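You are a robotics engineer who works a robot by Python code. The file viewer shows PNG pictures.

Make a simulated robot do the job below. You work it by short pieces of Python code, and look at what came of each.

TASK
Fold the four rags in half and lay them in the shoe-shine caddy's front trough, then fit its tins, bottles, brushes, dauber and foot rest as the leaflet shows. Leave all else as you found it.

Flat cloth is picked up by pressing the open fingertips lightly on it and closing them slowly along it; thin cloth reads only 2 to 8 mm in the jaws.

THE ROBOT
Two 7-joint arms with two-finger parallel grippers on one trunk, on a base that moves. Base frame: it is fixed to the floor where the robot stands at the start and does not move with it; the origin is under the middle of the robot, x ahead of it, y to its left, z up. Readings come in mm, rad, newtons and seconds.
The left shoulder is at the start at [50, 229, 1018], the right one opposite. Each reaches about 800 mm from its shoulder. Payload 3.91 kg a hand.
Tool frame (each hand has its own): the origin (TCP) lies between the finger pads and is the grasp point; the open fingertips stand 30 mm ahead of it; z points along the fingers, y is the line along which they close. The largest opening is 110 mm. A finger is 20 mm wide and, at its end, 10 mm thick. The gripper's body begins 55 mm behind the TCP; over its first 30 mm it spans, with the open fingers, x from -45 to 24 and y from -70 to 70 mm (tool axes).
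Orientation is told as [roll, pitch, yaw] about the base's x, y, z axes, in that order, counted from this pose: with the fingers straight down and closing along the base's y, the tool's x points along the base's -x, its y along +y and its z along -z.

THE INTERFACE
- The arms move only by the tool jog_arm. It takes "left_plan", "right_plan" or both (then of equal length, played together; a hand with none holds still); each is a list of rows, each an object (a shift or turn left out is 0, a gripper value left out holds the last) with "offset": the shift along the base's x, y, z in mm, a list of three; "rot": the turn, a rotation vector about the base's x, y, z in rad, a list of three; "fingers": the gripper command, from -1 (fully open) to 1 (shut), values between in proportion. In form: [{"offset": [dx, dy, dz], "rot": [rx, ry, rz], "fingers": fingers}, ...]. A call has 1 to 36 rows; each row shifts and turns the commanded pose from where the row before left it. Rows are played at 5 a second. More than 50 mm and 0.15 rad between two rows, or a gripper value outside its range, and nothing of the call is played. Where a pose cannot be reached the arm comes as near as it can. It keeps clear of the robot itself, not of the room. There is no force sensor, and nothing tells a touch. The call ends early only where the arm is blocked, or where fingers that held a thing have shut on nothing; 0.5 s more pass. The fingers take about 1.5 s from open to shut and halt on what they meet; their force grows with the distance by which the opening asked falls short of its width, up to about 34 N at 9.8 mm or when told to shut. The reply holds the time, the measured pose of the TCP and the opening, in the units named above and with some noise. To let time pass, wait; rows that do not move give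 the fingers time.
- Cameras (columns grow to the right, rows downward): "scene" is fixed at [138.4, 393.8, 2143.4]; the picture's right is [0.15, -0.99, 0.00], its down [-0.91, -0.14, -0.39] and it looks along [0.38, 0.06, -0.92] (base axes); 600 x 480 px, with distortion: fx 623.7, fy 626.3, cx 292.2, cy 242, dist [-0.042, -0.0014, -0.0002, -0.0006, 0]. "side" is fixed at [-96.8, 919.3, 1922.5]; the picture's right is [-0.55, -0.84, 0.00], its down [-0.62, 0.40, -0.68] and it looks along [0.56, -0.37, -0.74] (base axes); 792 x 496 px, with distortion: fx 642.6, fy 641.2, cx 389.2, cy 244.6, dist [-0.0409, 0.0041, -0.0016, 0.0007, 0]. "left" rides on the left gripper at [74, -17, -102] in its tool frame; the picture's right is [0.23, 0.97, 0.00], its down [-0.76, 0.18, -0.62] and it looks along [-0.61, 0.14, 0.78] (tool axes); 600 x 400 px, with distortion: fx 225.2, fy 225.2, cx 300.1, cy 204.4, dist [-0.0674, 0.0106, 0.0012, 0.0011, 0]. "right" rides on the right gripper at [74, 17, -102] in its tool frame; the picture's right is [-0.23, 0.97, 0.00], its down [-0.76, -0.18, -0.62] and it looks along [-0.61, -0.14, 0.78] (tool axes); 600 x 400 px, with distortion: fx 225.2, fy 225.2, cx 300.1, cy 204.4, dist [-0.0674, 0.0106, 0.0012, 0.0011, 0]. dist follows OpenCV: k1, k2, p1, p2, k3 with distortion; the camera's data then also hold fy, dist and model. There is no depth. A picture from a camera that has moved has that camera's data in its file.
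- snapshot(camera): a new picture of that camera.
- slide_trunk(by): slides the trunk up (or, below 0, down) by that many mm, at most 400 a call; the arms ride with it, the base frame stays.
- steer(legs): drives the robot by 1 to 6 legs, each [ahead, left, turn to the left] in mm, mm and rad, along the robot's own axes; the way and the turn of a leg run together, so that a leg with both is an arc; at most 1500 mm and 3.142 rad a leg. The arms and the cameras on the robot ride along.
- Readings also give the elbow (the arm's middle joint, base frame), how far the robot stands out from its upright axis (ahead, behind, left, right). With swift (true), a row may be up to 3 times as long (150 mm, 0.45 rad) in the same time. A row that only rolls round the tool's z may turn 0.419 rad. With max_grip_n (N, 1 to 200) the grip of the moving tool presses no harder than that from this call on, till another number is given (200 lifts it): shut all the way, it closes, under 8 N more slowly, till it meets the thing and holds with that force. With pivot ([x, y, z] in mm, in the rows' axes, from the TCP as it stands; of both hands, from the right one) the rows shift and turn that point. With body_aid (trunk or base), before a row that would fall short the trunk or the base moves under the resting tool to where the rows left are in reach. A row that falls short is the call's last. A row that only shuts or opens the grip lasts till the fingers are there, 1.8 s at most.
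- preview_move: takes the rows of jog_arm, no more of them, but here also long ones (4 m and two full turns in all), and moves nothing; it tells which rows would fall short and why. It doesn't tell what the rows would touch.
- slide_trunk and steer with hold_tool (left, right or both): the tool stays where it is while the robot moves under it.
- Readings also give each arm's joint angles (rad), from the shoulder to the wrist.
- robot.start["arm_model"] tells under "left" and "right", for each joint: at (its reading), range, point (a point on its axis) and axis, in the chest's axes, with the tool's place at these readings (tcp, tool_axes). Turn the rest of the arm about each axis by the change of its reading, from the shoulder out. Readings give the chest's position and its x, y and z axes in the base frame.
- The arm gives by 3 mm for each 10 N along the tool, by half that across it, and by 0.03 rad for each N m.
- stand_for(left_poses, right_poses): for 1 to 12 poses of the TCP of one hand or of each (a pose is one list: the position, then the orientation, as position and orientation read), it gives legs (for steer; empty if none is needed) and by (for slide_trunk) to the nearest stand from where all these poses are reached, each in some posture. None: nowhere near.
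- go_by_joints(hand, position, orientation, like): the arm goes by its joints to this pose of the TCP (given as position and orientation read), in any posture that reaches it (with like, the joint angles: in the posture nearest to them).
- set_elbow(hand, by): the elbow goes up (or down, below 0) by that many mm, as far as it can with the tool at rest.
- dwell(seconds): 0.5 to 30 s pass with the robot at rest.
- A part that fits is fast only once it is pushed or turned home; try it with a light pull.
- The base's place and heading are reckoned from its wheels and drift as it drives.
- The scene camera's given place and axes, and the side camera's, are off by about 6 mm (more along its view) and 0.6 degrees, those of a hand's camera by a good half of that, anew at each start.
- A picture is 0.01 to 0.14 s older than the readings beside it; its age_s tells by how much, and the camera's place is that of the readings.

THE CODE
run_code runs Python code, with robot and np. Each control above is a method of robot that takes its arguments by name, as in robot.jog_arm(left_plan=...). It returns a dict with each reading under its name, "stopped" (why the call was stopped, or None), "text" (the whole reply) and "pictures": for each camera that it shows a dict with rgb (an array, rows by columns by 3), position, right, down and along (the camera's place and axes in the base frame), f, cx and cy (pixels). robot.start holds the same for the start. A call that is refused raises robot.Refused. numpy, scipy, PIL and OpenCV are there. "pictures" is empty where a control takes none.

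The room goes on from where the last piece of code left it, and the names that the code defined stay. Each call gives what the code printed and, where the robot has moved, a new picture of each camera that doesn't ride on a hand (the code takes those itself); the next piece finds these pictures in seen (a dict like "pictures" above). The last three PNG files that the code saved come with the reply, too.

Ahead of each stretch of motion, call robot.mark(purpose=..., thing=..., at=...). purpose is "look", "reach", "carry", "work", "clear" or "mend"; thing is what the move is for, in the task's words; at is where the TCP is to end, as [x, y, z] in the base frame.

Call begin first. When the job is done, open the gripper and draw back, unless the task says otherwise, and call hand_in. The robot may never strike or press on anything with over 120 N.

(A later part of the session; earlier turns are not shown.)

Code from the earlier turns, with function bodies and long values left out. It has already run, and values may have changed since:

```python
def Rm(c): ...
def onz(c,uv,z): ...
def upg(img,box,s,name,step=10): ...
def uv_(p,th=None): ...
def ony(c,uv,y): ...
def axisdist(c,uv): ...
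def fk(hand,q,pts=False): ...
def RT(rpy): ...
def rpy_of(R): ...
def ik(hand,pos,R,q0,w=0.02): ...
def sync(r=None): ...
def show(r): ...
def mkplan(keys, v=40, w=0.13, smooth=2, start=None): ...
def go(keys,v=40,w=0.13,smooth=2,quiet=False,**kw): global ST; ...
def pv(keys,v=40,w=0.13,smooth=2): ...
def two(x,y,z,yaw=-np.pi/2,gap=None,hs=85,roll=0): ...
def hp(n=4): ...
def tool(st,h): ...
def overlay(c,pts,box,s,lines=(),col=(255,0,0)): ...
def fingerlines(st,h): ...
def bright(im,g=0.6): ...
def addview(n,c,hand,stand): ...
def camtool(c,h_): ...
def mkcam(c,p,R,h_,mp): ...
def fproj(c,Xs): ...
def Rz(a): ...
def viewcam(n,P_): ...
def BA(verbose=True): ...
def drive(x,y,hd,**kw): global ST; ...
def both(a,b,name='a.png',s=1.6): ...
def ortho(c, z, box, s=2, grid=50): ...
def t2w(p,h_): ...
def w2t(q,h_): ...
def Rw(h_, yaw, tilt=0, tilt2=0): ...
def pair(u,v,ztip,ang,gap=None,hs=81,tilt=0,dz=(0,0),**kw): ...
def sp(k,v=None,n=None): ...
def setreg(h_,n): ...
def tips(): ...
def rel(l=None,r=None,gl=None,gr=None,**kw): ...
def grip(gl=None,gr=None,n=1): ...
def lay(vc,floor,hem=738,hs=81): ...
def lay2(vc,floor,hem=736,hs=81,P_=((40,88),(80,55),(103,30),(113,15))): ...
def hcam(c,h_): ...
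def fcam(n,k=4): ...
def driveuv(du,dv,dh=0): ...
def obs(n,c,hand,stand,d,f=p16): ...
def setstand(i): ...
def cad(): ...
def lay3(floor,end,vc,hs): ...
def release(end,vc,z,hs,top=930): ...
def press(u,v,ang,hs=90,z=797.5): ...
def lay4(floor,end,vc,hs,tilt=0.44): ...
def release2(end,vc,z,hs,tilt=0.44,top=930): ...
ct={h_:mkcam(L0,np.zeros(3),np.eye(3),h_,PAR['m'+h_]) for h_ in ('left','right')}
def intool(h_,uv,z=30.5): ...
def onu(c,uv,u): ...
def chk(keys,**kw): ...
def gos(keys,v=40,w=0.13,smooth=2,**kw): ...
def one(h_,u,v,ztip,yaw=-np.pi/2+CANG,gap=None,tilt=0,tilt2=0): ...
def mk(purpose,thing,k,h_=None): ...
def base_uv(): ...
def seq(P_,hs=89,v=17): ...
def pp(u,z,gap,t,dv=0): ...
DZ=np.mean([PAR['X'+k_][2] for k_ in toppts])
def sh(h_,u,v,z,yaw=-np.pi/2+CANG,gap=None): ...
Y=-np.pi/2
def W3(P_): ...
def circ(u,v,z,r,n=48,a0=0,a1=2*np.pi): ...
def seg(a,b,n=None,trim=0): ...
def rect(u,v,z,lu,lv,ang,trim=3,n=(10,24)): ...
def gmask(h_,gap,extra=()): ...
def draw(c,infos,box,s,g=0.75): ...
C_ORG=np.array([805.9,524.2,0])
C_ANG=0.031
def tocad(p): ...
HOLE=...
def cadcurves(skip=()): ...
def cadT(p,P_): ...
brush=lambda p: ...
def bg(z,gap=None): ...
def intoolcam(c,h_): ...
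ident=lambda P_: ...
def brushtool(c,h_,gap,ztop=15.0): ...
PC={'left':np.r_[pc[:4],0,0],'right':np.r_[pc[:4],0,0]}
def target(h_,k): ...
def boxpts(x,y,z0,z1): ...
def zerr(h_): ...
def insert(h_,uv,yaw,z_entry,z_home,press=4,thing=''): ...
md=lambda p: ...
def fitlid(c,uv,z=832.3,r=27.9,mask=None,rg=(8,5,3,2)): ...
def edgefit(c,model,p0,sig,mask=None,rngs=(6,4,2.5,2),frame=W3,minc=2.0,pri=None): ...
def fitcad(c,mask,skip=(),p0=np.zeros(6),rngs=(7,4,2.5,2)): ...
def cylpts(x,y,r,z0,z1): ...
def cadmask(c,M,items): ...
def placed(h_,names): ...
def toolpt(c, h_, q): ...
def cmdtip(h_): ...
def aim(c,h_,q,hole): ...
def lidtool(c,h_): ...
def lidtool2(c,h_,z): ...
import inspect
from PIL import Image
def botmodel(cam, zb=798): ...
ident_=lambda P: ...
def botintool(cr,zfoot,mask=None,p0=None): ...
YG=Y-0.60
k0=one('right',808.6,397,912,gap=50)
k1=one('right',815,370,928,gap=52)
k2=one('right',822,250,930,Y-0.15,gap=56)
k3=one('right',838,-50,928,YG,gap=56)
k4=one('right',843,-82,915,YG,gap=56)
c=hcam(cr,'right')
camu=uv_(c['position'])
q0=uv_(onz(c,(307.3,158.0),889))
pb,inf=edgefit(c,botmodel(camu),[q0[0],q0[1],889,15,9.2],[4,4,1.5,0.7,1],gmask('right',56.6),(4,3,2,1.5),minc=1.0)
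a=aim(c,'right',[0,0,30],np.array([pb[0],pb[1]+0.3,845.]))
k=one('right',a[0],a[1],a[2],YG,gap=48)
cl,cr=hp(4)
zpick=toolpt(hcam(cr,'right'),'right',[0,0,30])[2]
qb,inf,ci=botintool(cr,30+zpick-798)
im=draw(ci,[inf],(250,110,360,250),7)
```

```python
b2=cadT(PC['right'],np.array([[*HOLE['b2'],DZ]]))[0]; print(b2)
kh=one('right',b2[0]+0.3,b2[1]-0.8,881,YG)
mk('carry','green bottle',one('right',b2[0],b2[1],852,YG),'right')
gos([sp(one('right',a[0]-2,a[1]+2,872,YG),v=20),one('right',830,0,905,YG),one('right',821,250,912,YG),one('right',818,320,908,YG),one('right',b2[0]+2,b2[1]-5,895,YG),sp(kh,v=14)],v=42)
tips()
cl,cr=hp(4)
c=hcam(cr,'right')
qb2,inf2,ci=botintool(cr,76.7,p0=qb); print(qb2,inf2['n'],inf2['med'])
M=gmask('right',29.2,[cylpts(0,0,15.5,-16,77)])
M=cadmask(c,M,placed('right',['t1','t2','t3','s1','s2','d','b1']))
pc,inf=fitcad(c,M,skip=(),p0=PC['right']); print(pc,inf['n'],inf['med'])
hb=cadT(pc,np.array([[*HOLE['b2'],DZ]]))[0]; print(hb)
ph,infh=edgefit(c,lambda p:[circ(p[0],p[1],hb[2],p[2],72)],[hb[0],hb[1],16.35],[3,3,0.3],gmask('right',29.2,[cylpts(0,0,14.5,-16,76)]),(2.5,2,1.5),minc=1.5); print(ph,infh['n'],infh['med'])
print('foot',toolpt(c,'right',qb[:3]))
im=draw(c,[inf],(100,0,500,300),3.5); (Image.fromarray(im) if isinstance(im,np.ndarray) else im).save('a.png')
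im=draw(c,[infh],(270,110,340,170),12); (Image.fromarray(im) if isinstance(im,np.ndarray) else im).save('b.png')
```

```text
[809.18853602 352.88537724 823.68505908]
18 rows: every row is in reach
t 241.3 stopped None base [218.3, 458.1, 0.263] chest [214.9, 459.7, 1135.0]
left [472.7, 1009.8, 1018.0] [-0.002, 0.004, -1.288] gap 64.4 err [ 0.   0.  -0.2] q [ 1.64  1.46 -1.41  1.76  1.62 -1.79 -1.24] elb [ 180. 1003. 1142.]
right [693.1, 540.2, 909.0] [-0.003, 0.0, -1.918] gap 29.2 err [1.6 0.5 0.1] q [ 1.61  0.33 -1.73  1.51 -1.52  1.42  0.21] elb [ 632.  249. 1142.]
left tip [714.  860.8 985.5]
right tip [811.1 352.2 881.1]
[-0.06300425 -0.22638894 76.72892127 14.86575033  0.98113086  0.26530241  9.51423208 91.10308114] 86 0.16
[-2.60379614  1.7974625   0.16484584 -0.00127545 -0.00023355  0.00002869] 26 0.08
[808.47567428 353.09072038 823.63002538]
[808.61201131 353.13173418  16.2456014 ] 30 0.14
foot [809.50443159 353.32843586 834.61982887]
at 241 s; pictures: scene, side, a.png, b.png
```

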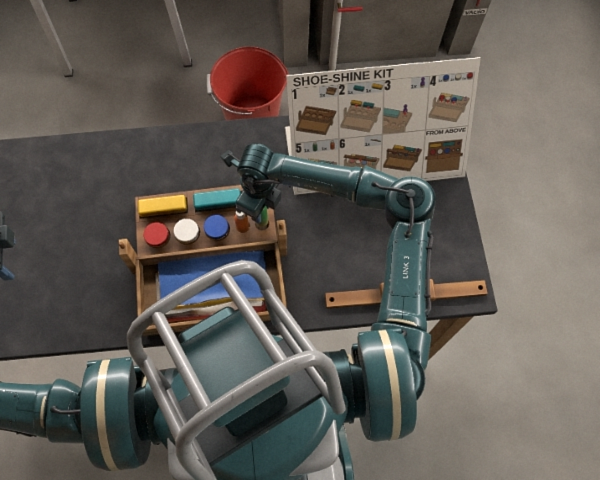

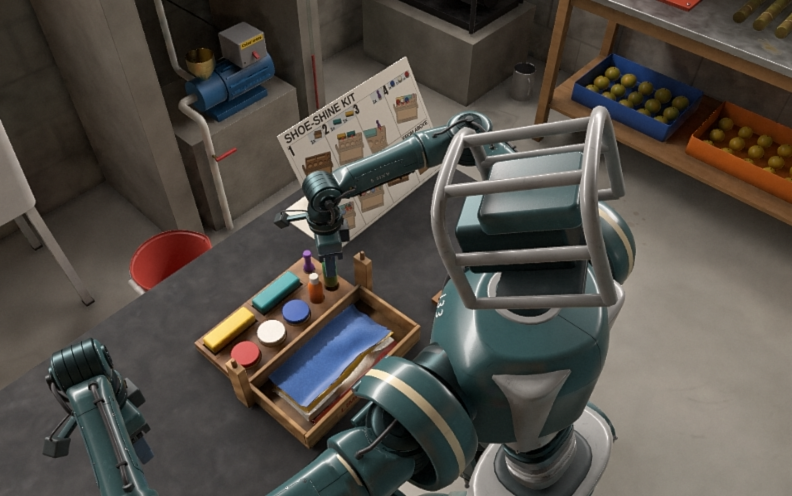

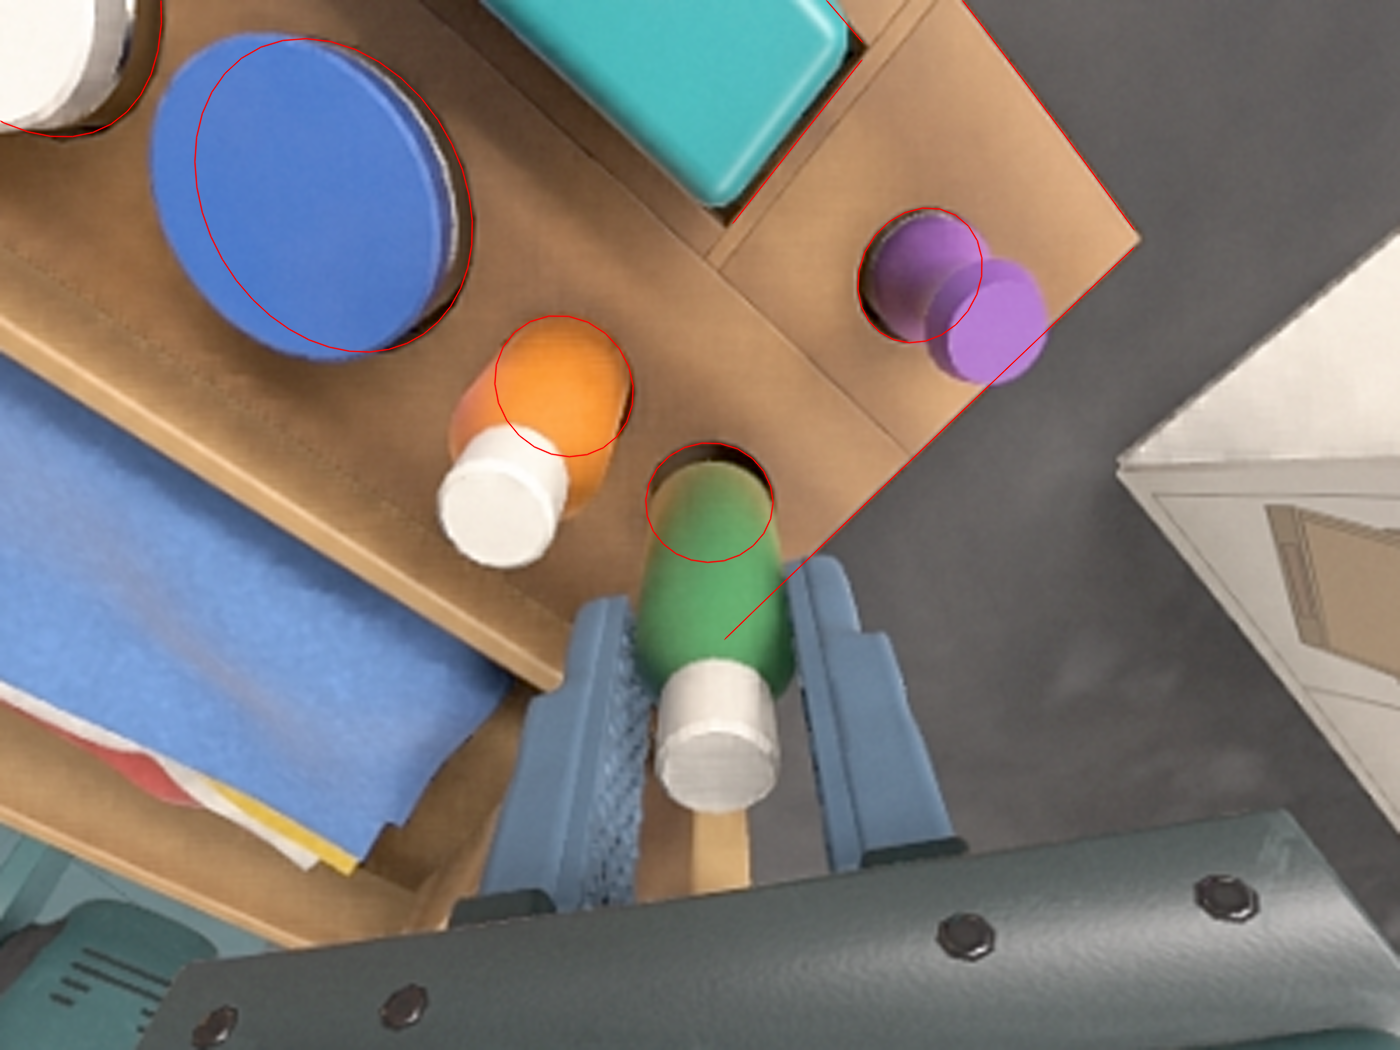

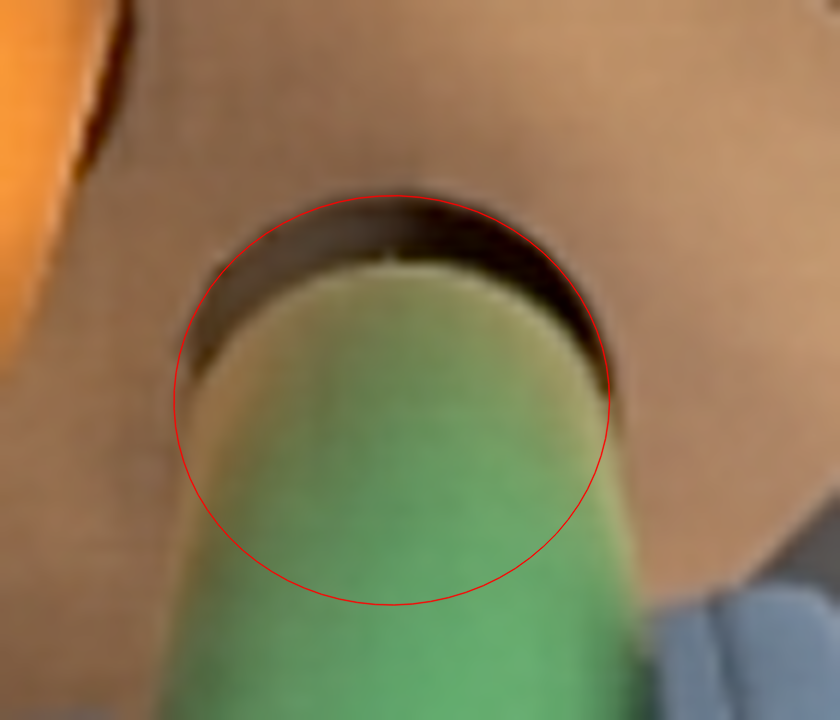

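```python
h1=cadT(pc,np.array([[*HOLE['b1'],DZ]]))[0]
po,info=edgefit(c,lambda p:[circ(p[0],p[1],p[2],9.2,36)],[h1[0],h1[1],897],[5,5,1],None,(6,4,2,1.5),minc=1.0); print('orange cap',po,h1,info['med'])
PC['right']=np.r_[pc[:4],0,0]
qm=(qb+qb2)/2
a=aim(c,'right',qm[:3],hb); print(a)
ok=insert('right',a,YG,a[2],a[2]-17.7,press=2.5)
print(ok,zerr('right'))
```

```text
orange cap [808.78545956 398.93816854 897.88460165] [807.13307064 398.09246819 823.61955396] 0.19
correction [ -1.2  -0.2 -11. ]
[808.31284705 351.8941142  870.01196902]
4 rows: every row is in reach
t 242.4 stopped None base [218.3, 458.1, 0.263] chest [214.8, 459.8, 1135.0]
left [472.6, 1009.8, 1018.0] [-0.002, 0.004, -1.286] gap 64.4 err [-0.1  0.  -0.2] q [ 1.64  1.46 -1.41  1.76  1.62 -1.79 -1.24] elb [ 180. 1003. 1142.]
right [691.8, 540.3, 893.7] [-0.003, 0.001, -1.918] gap 29.2 err [1.4 1.1 0.3] q [ 1.58  0.32 -1.75  1.5  -1.55  1.4   0.21] elb [ 632.  250. 1135.]
5 rows: every row is in reach
t 243.7 stopped None base [218.3, 458.0, 0.263] chest [214.4, 459.6, 1135.1]
left [472.3, 1009.7, 1018.2] [0.0, 0.004, -1.288] gap 64.4 err [-0.4 -0.1  0. ] q [ 1.64  1.46 -1.41  1.76  1.62 -1.79 -1.24] elb [ 180. 1003. 1142.]
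right [691.6, 539.9, 880.1] [-0.002, 0.001, -1.918] gap 29.2 err [1.2 0.7 2.4] q [ 1.56  0.32 -1.76  1.5  -1.57  1.38  0.21] elb [ 632.  251. 1128.]
left tip [713.6 860.8 985.7]
right tip [809.6 352.3 852.2]
True 2.4296480419770887
at 244 s; pictures: scene, side
```

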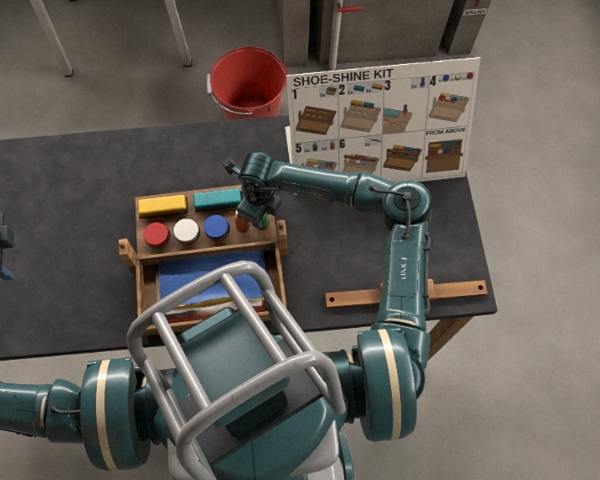

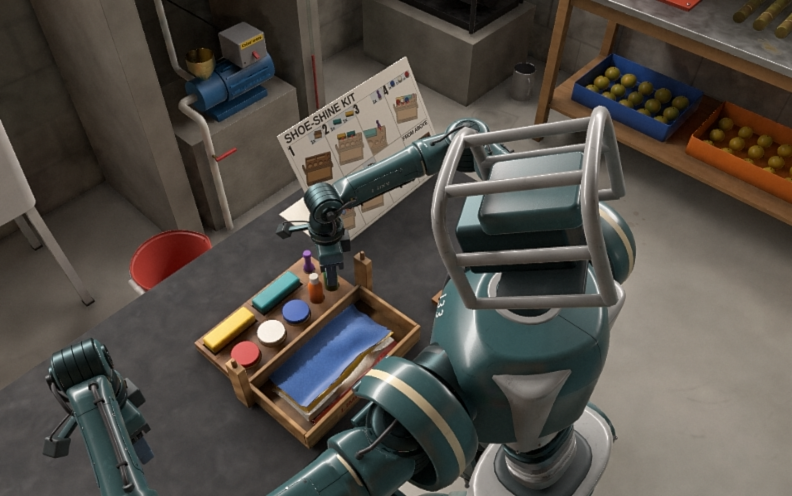

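```python
def pegview(u,v,zt,yaw,gap,P):
    # P: table-frame points -> pixel in right cam and whether masked
    xa=np.array([-np.cos(yaw),-np.sin(yaw),0]); ya=np.array([-np.sin(yaw),np.cos(yaw),0]); R=np.c_[xa,ya,[0,0,-1]]
    Q=(np.array(P,float)-[u,v,zt+30])@R; q=fproj(ct['right'],Q); M=gmask('right',gap)
    return [(np.round(a),int(M[int(np.clip(a[1],0,399)),int(np.clip(a[0],0,599))])) for a in q]
P=[(752,313,944),(752,313,930),(738,300,930),(769,322,930),(738,322,930),(808.5,353,823),(882,352,823)]
for pose in [(805,340,960,Y-0.2),(795,300,965,Y-0.1),(785,280,965,Y),(770,270,968,Y),(800,270,960,Y)]:
    print(pose,pegview(*pose,50,P))
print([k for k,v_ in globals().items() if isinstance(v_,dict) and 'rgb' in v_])
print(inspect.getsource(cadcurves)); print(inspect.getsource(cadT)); print(HOLE)
```

```text
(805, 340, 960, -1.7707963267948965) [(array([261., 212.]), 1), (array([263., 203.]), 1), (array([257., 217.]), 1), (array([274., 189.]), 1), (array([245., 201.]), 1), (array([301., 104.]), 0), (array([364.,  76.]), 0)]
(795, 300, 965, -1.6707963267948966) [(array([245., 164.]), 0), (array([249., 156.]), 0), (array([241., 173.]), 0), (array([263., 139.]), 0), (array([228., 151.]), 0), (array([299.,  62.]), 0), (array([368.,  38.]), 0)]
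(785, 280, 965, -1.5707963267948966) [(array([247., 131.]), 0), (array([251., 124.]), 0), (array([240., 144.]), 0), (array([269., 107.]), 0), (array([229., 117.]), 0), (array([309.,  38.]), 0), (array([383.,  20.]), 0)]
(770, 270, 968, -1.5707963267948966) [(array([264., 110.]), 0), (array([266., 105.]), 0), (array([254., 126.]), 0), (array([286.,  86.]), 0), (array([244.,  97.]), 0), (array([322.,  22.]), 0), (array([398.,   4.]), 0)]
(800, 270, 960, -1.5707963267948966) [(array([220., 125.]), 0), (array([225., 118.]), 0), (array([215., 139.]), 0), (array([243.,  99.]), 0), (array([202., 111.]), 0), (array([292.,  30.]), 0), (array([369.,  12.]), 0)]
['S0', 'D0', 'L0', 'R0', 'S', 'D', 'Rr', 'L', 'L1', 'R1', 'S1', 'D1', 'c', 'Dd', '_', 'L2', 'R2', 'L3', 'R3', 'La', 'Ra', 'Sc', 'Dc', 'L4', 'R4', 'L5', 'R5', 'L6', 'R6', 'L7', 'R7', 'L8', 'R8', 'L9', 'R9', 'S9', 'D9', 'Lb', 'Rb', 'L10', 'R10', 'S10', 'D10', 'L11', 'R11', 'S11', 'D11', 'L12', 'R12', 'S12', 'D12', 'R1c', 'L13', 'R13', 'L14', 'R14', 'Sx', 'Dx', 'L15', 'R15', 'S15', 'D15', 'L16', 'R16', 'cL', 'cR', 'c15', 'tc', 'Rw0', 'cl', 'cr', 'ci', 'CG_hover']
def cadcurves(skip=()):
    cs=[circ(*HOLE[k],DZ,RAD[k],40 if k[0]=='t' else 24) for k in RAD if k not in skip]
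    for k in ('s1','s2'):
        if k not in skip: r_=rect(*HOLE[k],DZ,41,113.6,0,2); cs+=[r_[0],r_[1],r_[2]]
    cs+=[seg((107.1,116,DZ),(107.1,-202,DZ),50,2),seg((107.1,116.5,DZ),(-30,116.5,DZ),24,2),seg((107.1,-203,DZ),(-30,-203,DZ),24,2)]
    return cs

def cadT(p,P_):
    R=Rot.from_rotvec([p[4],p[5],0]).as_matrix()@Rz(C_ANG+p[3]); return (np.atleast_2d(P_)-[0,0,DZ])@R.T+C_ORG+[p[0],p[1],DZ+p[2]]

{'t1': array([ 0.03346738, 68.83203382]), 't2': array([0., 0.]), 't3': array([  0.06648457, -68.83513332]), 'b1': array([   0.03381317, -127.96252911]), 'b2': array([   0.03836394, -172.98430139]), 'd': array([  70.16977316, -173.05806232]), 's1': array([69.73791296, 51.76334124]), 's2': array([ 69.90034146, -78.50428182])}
at 244 s; pictures: none, as the robot has not moved
```

```python
k0=one('right',808.5,352,925,YG,gap=48)
mk('clear','green bottle',k0,'right')
go([grip(gr=46)],quiet=True)
k1=one('right',806,340,962,Y-0.4,gap=55)
k2=one('right',785,290,970,Y-0.1,gap=62)
kp=one('right',616,44,915,Y-0.017,gap=72)
mk('reach','foot rest',kp,'right')
r=gos([sp(k0,v=25),k1,k2],v=40)
tips()
cl,cr=hp(6); RPEG=cr
Image.fromarray(cr['rgb'].astype(np.uint8)).resize((1500,1000),Image.LANCZOS).save('a.png')
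```

```text
11 rows: every row is in reach
t 247.8 stopped None base [218.3, 458.1, 0.263] chest [214.7, 459.6, 1136.4]
left [472.6, 1009.8, 1018.0] [-0.002, 0.004, -1.286] gap 64.4 err [-0.1  0.  -0.2] q [ 1.64  1.46 -1.41  1.76  1.62 -1.79 -1.24] elb [ 179. 1003. 1143.]
right [684.4, 474.0, 998.2] [0.0, 0.003, -1.421] gap 62.0 err [1.  0.5 0.3] q [ 1.74  0.55 -1.63  1.72 -1.42  1.58 -0.3 ] elb [ 620.  180. 1182.]
left tip [713.9 860.8 985.5]
right tip [786.2 290.3 970.3]
at 248 s; pictures: scene, side, a.png
```

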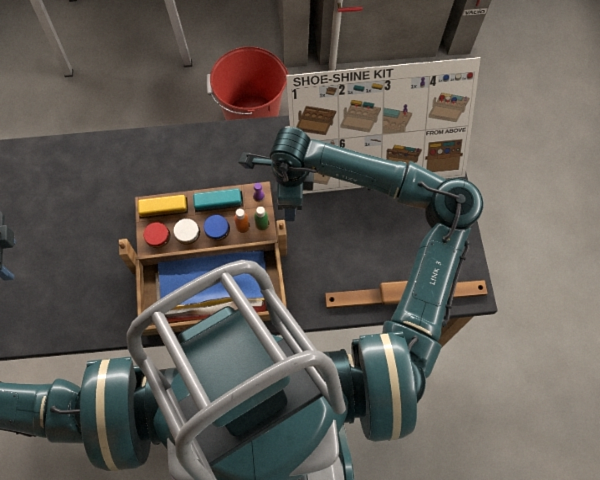

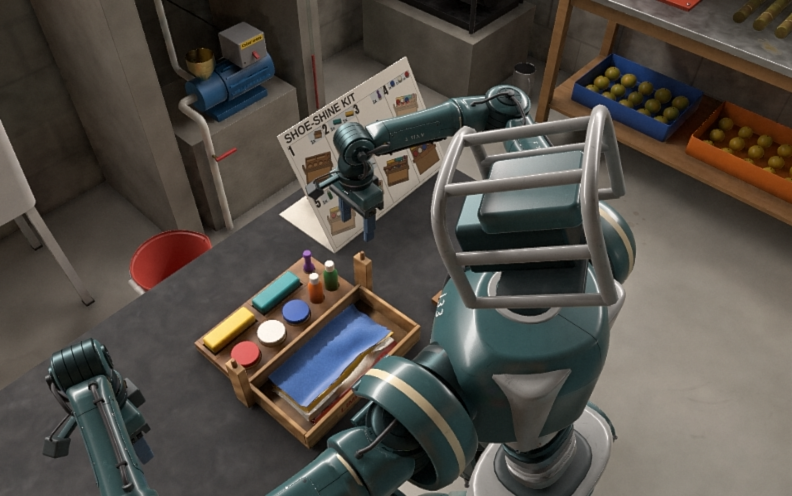

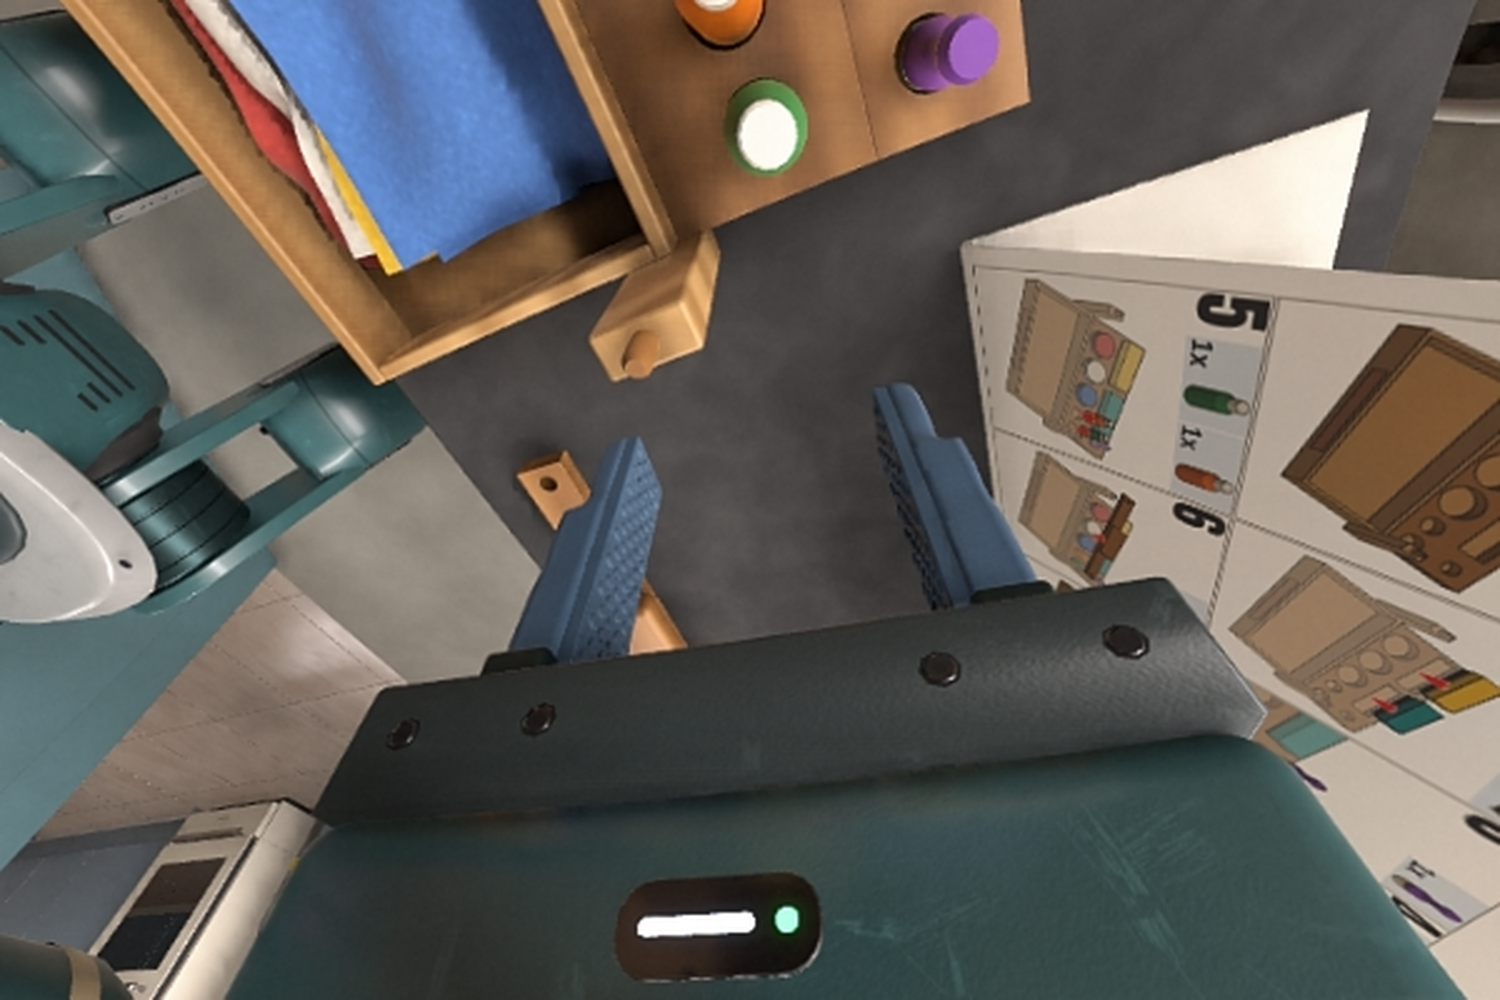

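```python
c=hcam(RPEG,'right')
upg(bright(RPEG['rgb'],0.8),(225,80,305,165),12,'a.png',5)
def sv(im,n): (Image.fromarray(im) if isinstance(im,np.ndarray) else im).save(n)
M=gmask('right',62)
pc,inf=fitcad(c,M,skip=('t1','t2','t3','s1','s2'),p0=PC['right'],rngs=(3,2,1.5)); print(pc,inf['n'],inf['med'])
sv(draw(c,[inf],(100,0,450,170),4),'b.png')
```

```text
[-2.0262519   1.86456121  0.22774937 -0.00222654  0.00001816  0.00024033] 81 0.13
at 248 s; pictures: a.png, b.png
```

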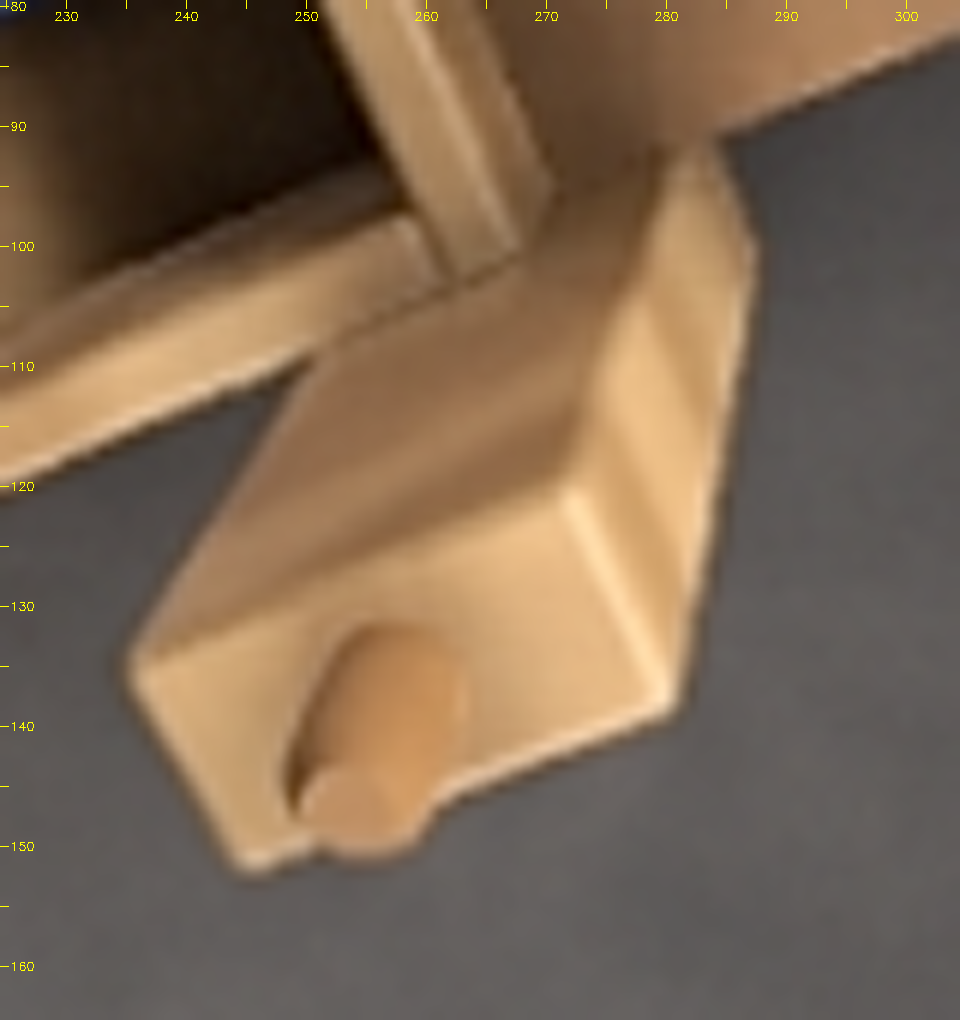

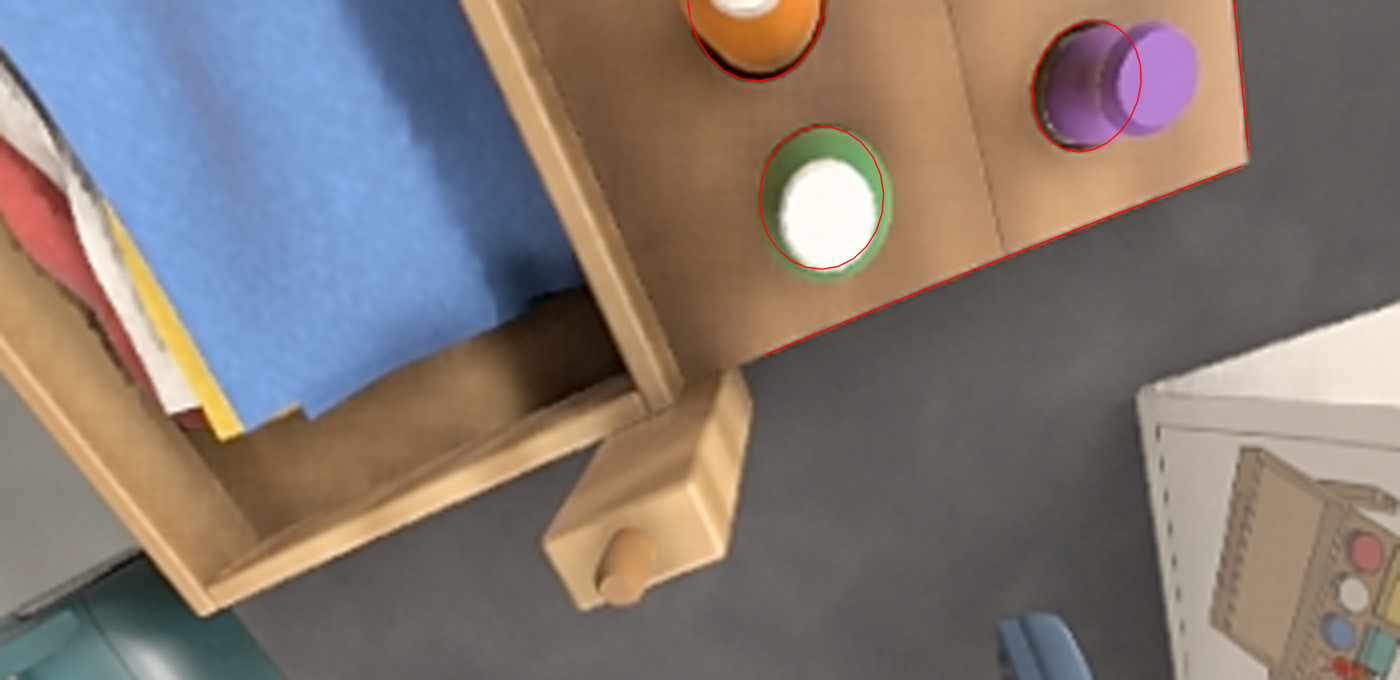

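```python
pcp=pc.copy()
camc=np.linalg.solve((Rz(C_ANG+pcp[3])),(uv_(c['position'])-C_ORG-[pcp[0],pcp[1],0]))  # camera in caddy frame
print(camc)
def postmodel(p):
    px,py,hx,hy,zt,r,h,r2=p
    A=(px-hx,py+hy);B=(px+hx,py+hy);Cc=(px+hx,py-hy);D_=(px-hx,py-hy)
    cs=[seg((*A,zt),(*B,zt),12,2),seg((*D_,zt),(*A,zt),8,2),seg((px+3,py-hy,zt),(*Cc,zt),6,1.5),
        seg((*A,zt-4),(*A,855),14),seg((*Cc,zt-4),(*Cc,815),16),seg((*B,zt-20),(*B,830),14),
        seg((px-hx+1,py+hy,845.6),(px+2,py+hy,845.6),6)]
    ang=np.arctan2(camc[1]-py,camc[0]-px)
    cs+=[circ(px,py,zt,r,14,ang-1.4,ang+1.4),circ(px,py,zt+h,r2,20)]
    return [cadT(pcp,a_) for a_ in cs]
pp,infp=edgefit(c,postmodel,[-59,-211.5,15,8.5,930,4.7,14,3],[3,3,2,2,5,1,3,1],None,(4,3,2,1.5),minc=1.0)
print(pp,infp['n'],infp['med'])
sv(draw(c,[infp],(225,80,305,165),12),'a.png')
for nm,px_,z in [('A',(235.3,135.3),930),('B',(272,120),930),('C',(281,138.5),930),('D',(244.5,152.3),930),('top',(253.7,147),944)]:
    w_=uv_(onz(c,px_,z)); print(nm,np.linalg.solve(Rz(C_ANG+pcp[3]),w_-C_ORG-[pcp[0],pcp[1],0]))
```

```text
[   2.20386334 -157.15880185 1103.39789362]
[ -55.91287607 -210.21484667   16.65450229    8.45248713  927.2591194     4.69606251   19.9988125     2.95293506] 109 0.13
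A [ -71.23223816 -201.71018446  930.        ]
B [ -38.56925778 -201.42431574  930.        ]
C [ -38.14674803 -217.56714426  930.        ]
D [ -71.64947648 -217.50911026  930.        ]
top [ -56.96368641 -211.34601936  944.        ]
at 248 s; pictures: a.png
```

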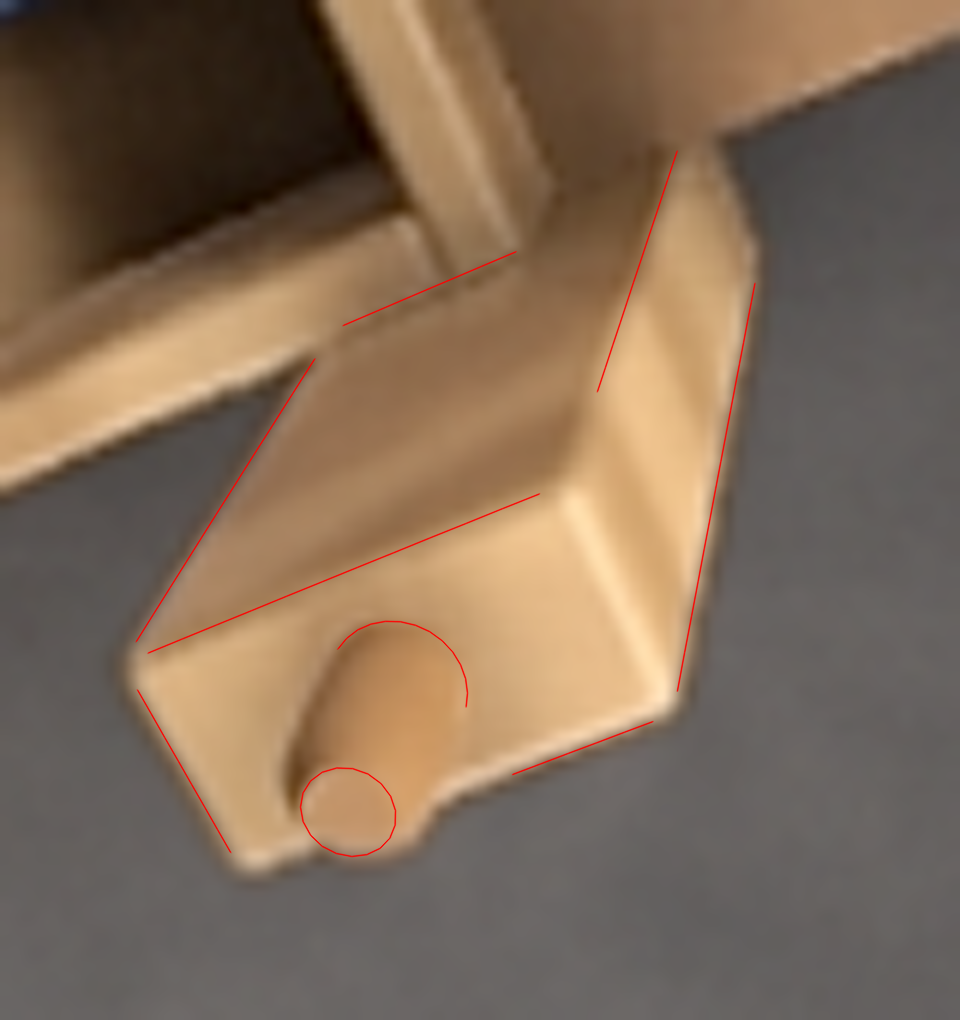

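```python
def w2c(w_,pc_): 
    o=np.linalg.solve(Rz(C_ANG+pc_[3]),np.array(w_)-C_ORG-[pc_[0],pc_[1],pc_[2]]); return o
print(C_ORG,C_ANG)
for nm,px_,z in [('Cfoot',(287.6,100),798.2),('Bdeck',(280.3,91.5),823.6),('Arim',(250.8,109.3),845.8),('div front',(261.8,103),845.8),('div back',(267.8,100.5),845.8),('div back deck',(270.8,95.5),823.6),('deck edge',(295,86.6),823.6),('rim outer',(235,115.8),845.8)]:
    print(nm,w2c(uv_(onz(c,px_,z)),pcp))
# which stored hand pictures see the posts
for k,v_ in list(globals().items()):
    if isinstance(v_,dict) and 'rgb' in v_ and v_['rgb'].shape[:2]==(400,600) and k[0] in 'LRc':
        try:
            h_='left' if k[0]=='L' or k=='cL' or k=='cl' else 'right'
            cc=hcam(v_,h_); o=[]
            for P_ in ([744,648,940],[754,312,940]):
                X=(W3(np.array([P_],float))-cc['position'])@Rm(cc).T; q=fproj(cc,W3(np.array([P_],float)))[0]
                vis=X[0,2]>0 and 0<q[0]<600 and 0<q[1]<400 and gmask(h_,40)[int(q[1]),int(q[0])]==0
                o.append((np.round(q),int(np.linalg.norm(X))) if vis else None)
            if any(x is not None for x in o): print(k,np.round(uv_(cc['position'])),o)
        except Exception as e: print(k,'err',e)
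```

```text
[805.9 524.2   0. ] 0.031
Cfoot [ -39.97506015 -218.92745702  797.97225063]
Bdeck [ -40.67348793 -202.06700847  823.37225063]
Arim [ -75.26913775 -203.45039792  845.57225063]
div front [ -60.85297782 -201.91384946  845.57225063]
div back [ -53.60864858 -201.95635316  845.57225063]
div back deck [ -52.74325902 -202.04265518  823.37225063]
deck edge [ -22.9517543  -203.30524835  823.37225063]
rim outer [ -95.38575143 -203.15001356  845.57225063]
c [ 818.  374. 1106.] [None, (array([253., 152.]), 188)]
L5 [ 623.  636. 1060.] [(array([541.,  87.]), 170), None]
R6 [ 996.  788. 1104.] [(array([113., 243.]), 331), None]
L8 [ 625.  646. 1059.] [(array([524., 106.]), 168), None]
L10 [ 728.  634. 1108.] [(array([336.,  13.]), 169), None]
R10 [ 768.  470. 1111.] [None, (array([319., 220.]), 233)]
L11 [ 633.  641. 1060.] [(array([520.,  90.]), 163), None]
L12 [ 641.  741. 1095.] [(array([391., 197.]), 207), None]
L14 [ 582.  637. 1109.] [(array([525.,  92.]), 234), None]
R14 [ 624.  470. 1113.] [None, (array([465., 196.]), 267)]
L15 [ 695.  635. 1089.] [(array([398.,  33.]), 157), None]
cL [789. 659. 980.] [(array([23., 47.]), 61), None]
cr [ 811.  369. 1103.] [None, (array([256., 146.]), 182)]
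RPEG [ 811.  369. 1103.] [None, (array([256., 146.]), 182)]
at 248 s; pictures: none, as the robot has not moved
```

```python
ims=[]
for k in ['L10','L15','L12','L14','L5','R10']:
    v_=globals()[k]; h_='left' if k[0]=='L' else 'right'; cc=hcam(v_,h_)
    pk,inf=fitcad(cc,gmask(h_,40),p0=np.zeros(6)); print(k,np.round(pk,4),inf['n'],inf['med'])
    im=draw(cc,[inf],(0,0,600,300),1.3); ims.append(np.array(im))
sv(np.vstack([np.hstack(ims[i:i+2]) for i in (0,2,4)]),'a.png')
```

```text
L10 [ 2.4183 -3.0568  1.2856 -0.0018  0.0011 -0.003 ] 231 0.29
L15 [ 2.2053 -1.7225  0.4399 -0.0012  0.001  -0.0032] 212 0.3
L12 [ 3.0719 -2.9219  0.1095 -0.0015  0.0005 -0.0023] 111 0.37
L14 [ 1.4682 -2.9674 -0.5965 -0.0026  0.003  -0.0036] 272 0.36
L5 [ 5.973  -4.2251 -0.7713 -0.002   0.0023 -0.004 ] 235 0.32
R10 [ 0.0926 -0.6503 -0.3382 -0.0013  0.0021  0.0006] 180 0.19
at 248 s; pictures: a.png
```

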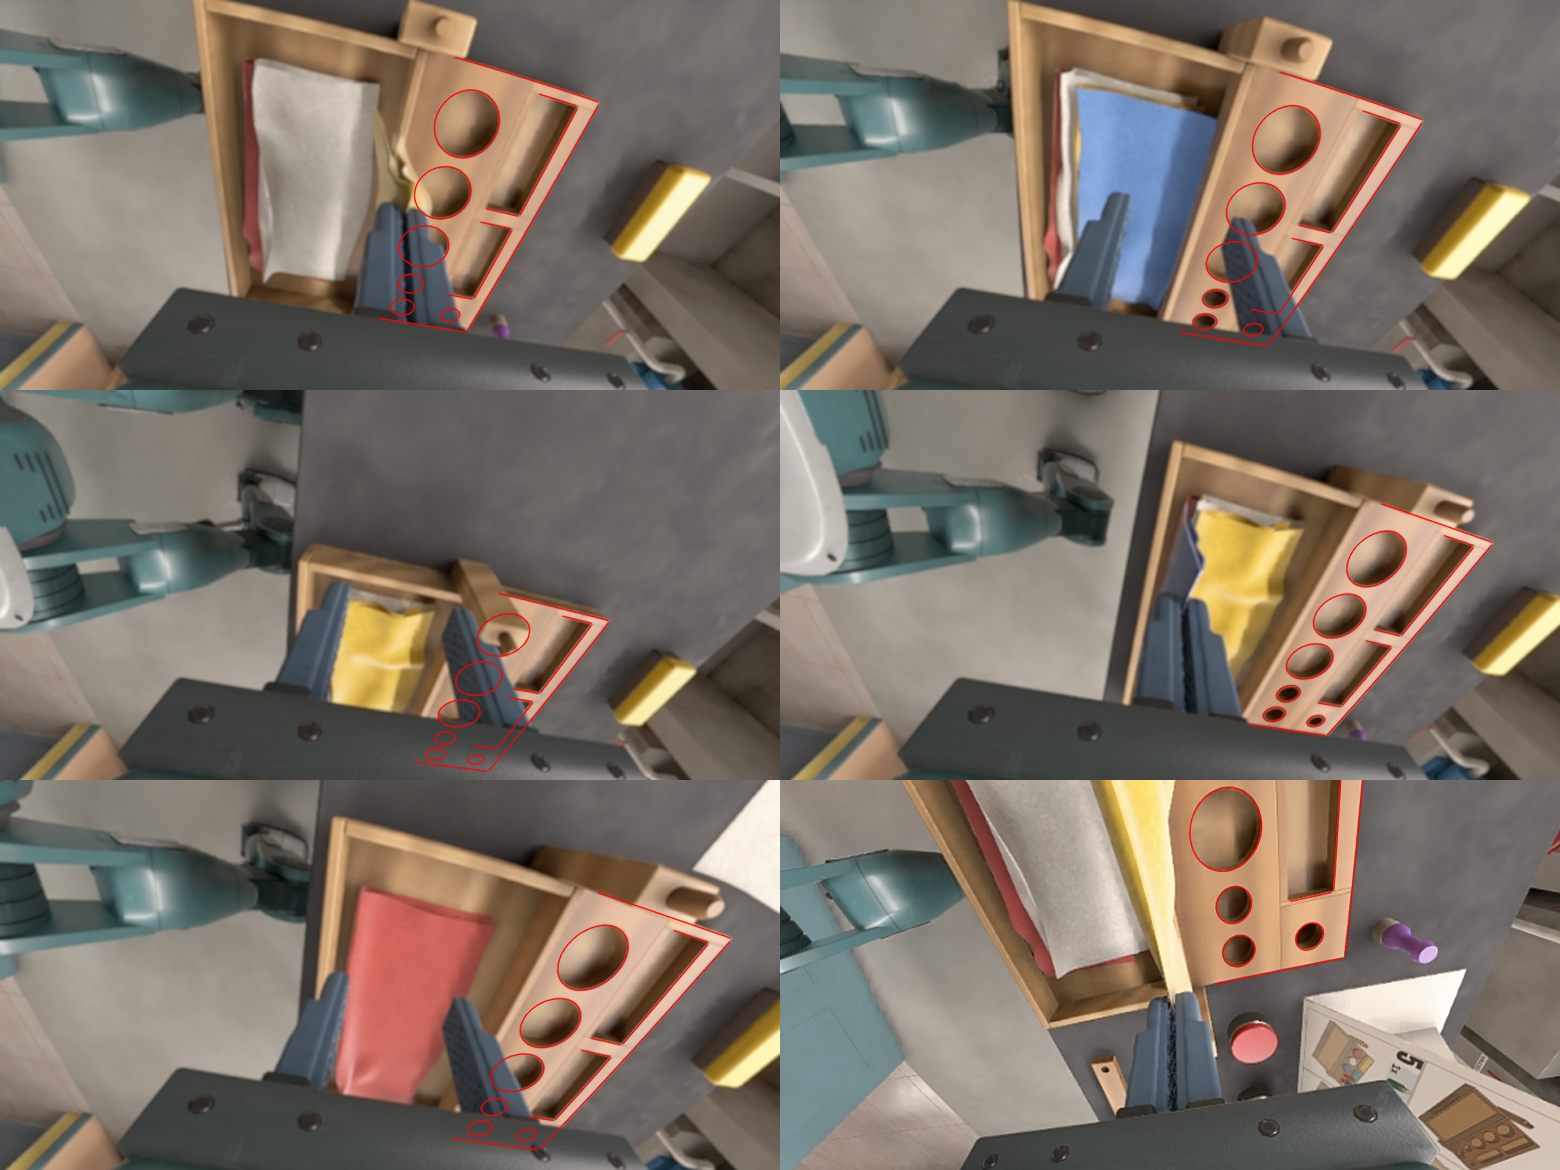

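```python
PK={};ims=[]
for k in ['L10','L15','L12','L14','L5','L11']:
    v_=globals()[k]; cc=hcam(v_,'left')
    pk,inf=fitcad(cc,gmask('left',40),p0=np.zeros(6)); PK[k]=(cc,pk)
    q=fproj(cc,W3(cadT(pk,np.array([[-57.4,124.8,932.]]))))[0]; x0=int(min(q[0]-30,540)); y0=int(max(q[1]-25,0))
    mdl=[circ(-57.4,124.8,943,3,20),circ(-57.4,124.8,923,4.9,20)]+list(rect(-57.4,124.8,923,35,16.6,0,0))
    inf={'curves':[W3(cadT(pk,m_)) for m_ in mdl]}
    ims.append(np.array(draw(cc,[inf],(x0,y0,x0+60,y0+50),9,0.9)))
sv(np.vstack([np.hstack(ims[i:i+3]) for i in (0,3)]),'a.png')
mdl=[circ(-57.4,-211.2,943,3,20),circ(-57.4,-211.2,923,4.9,20)]+list(rect(-57.4,-211.2,923,35,16.6,0,0))
sv(draw(c,[{'curves':[W3(cadT(pcp,m_)) for m_ in mdl]}],(225,80,305,165),10),'b.png')
```

```text
at 248 s; pictures: a.png, b.png
```

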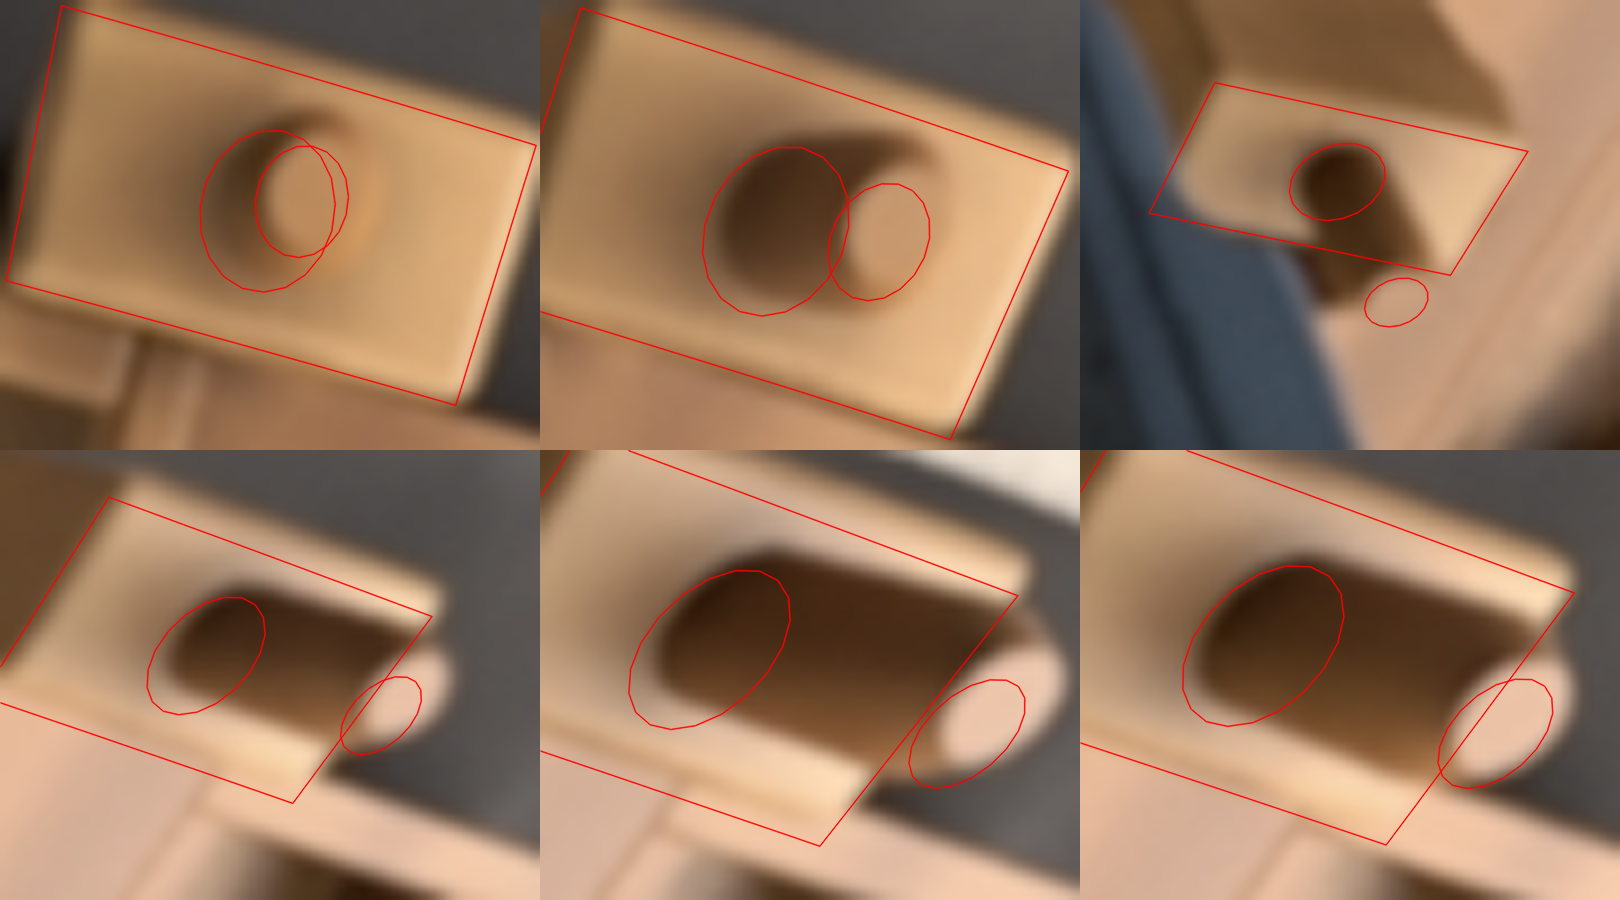

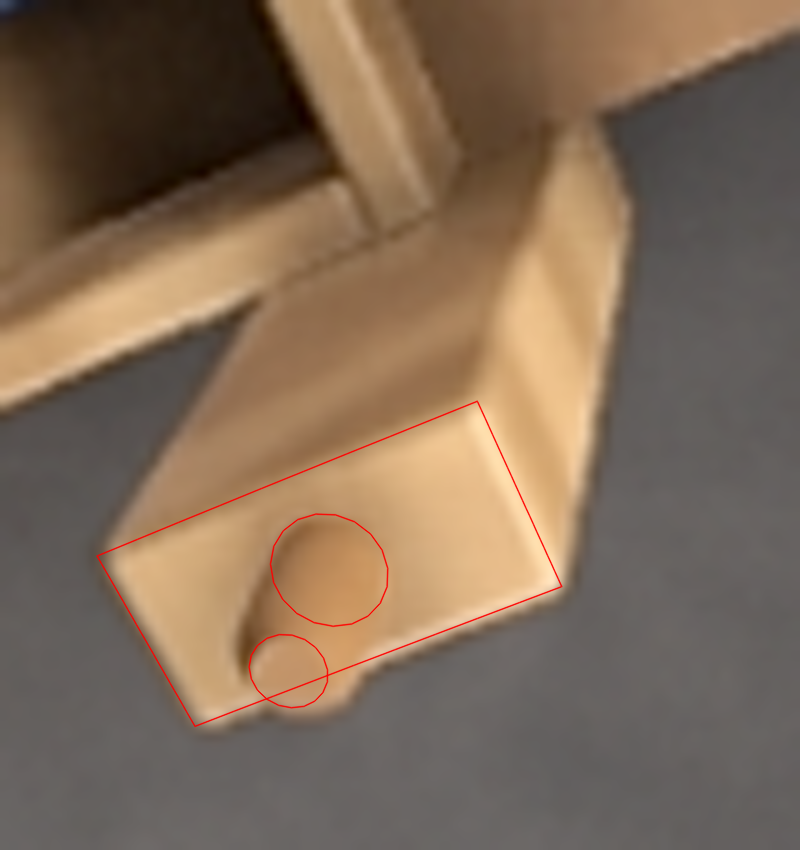

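```python
PEGL=np.array([-56.9,125.4]); PEGR=np.array([-57.1,-211.5]); ZPOST=923.5; ZPEG=943.5
kp=one('right',612,47,912,Y-0.017,gap=70)
r=gos([one('right',735,215,965,Y-0.05,gap=66),one('right',622,62,930,Y-0.017,gap=70),sp(kp,v=25)],v=45)
tips()
cl,cr=hp(6); RFH=cr
Image.fromarray(cr['rgb'].astype(np.uint8)).resize((1500,1000),Image.LANCZOS).save('a.png')
```

```text
12 rows: every row is in reach
t 250.5 stopped None base [218.3, 458.1, 0.263] chest [214.6, 459.6, 1136.3]
left [472.5, 1009.8, 1018.0] [0.0, 0.004, -1.288] gap 64.4 err [-0.2  0.  -0.2] q [ 1.64  1.46 -1.41  1.76  1.62 -1.79 -1.24] elb [ 180. 1003. 1143.]
right [577.7, 194.8, 940.4] [0.004, 0.004, -1.331] gap 68.2 err [ 0.9 -0.   0.5] q [ 1.66  1.64 -1.69  2.39 -1.59  1.56 -0.8 ] elb [ 401.  -49. 1134.]
left tip [713.8 860.8 985.5]
right tip [612.9  46.9 912.5]
at 251 s; pictures: scene, side, a.png
```

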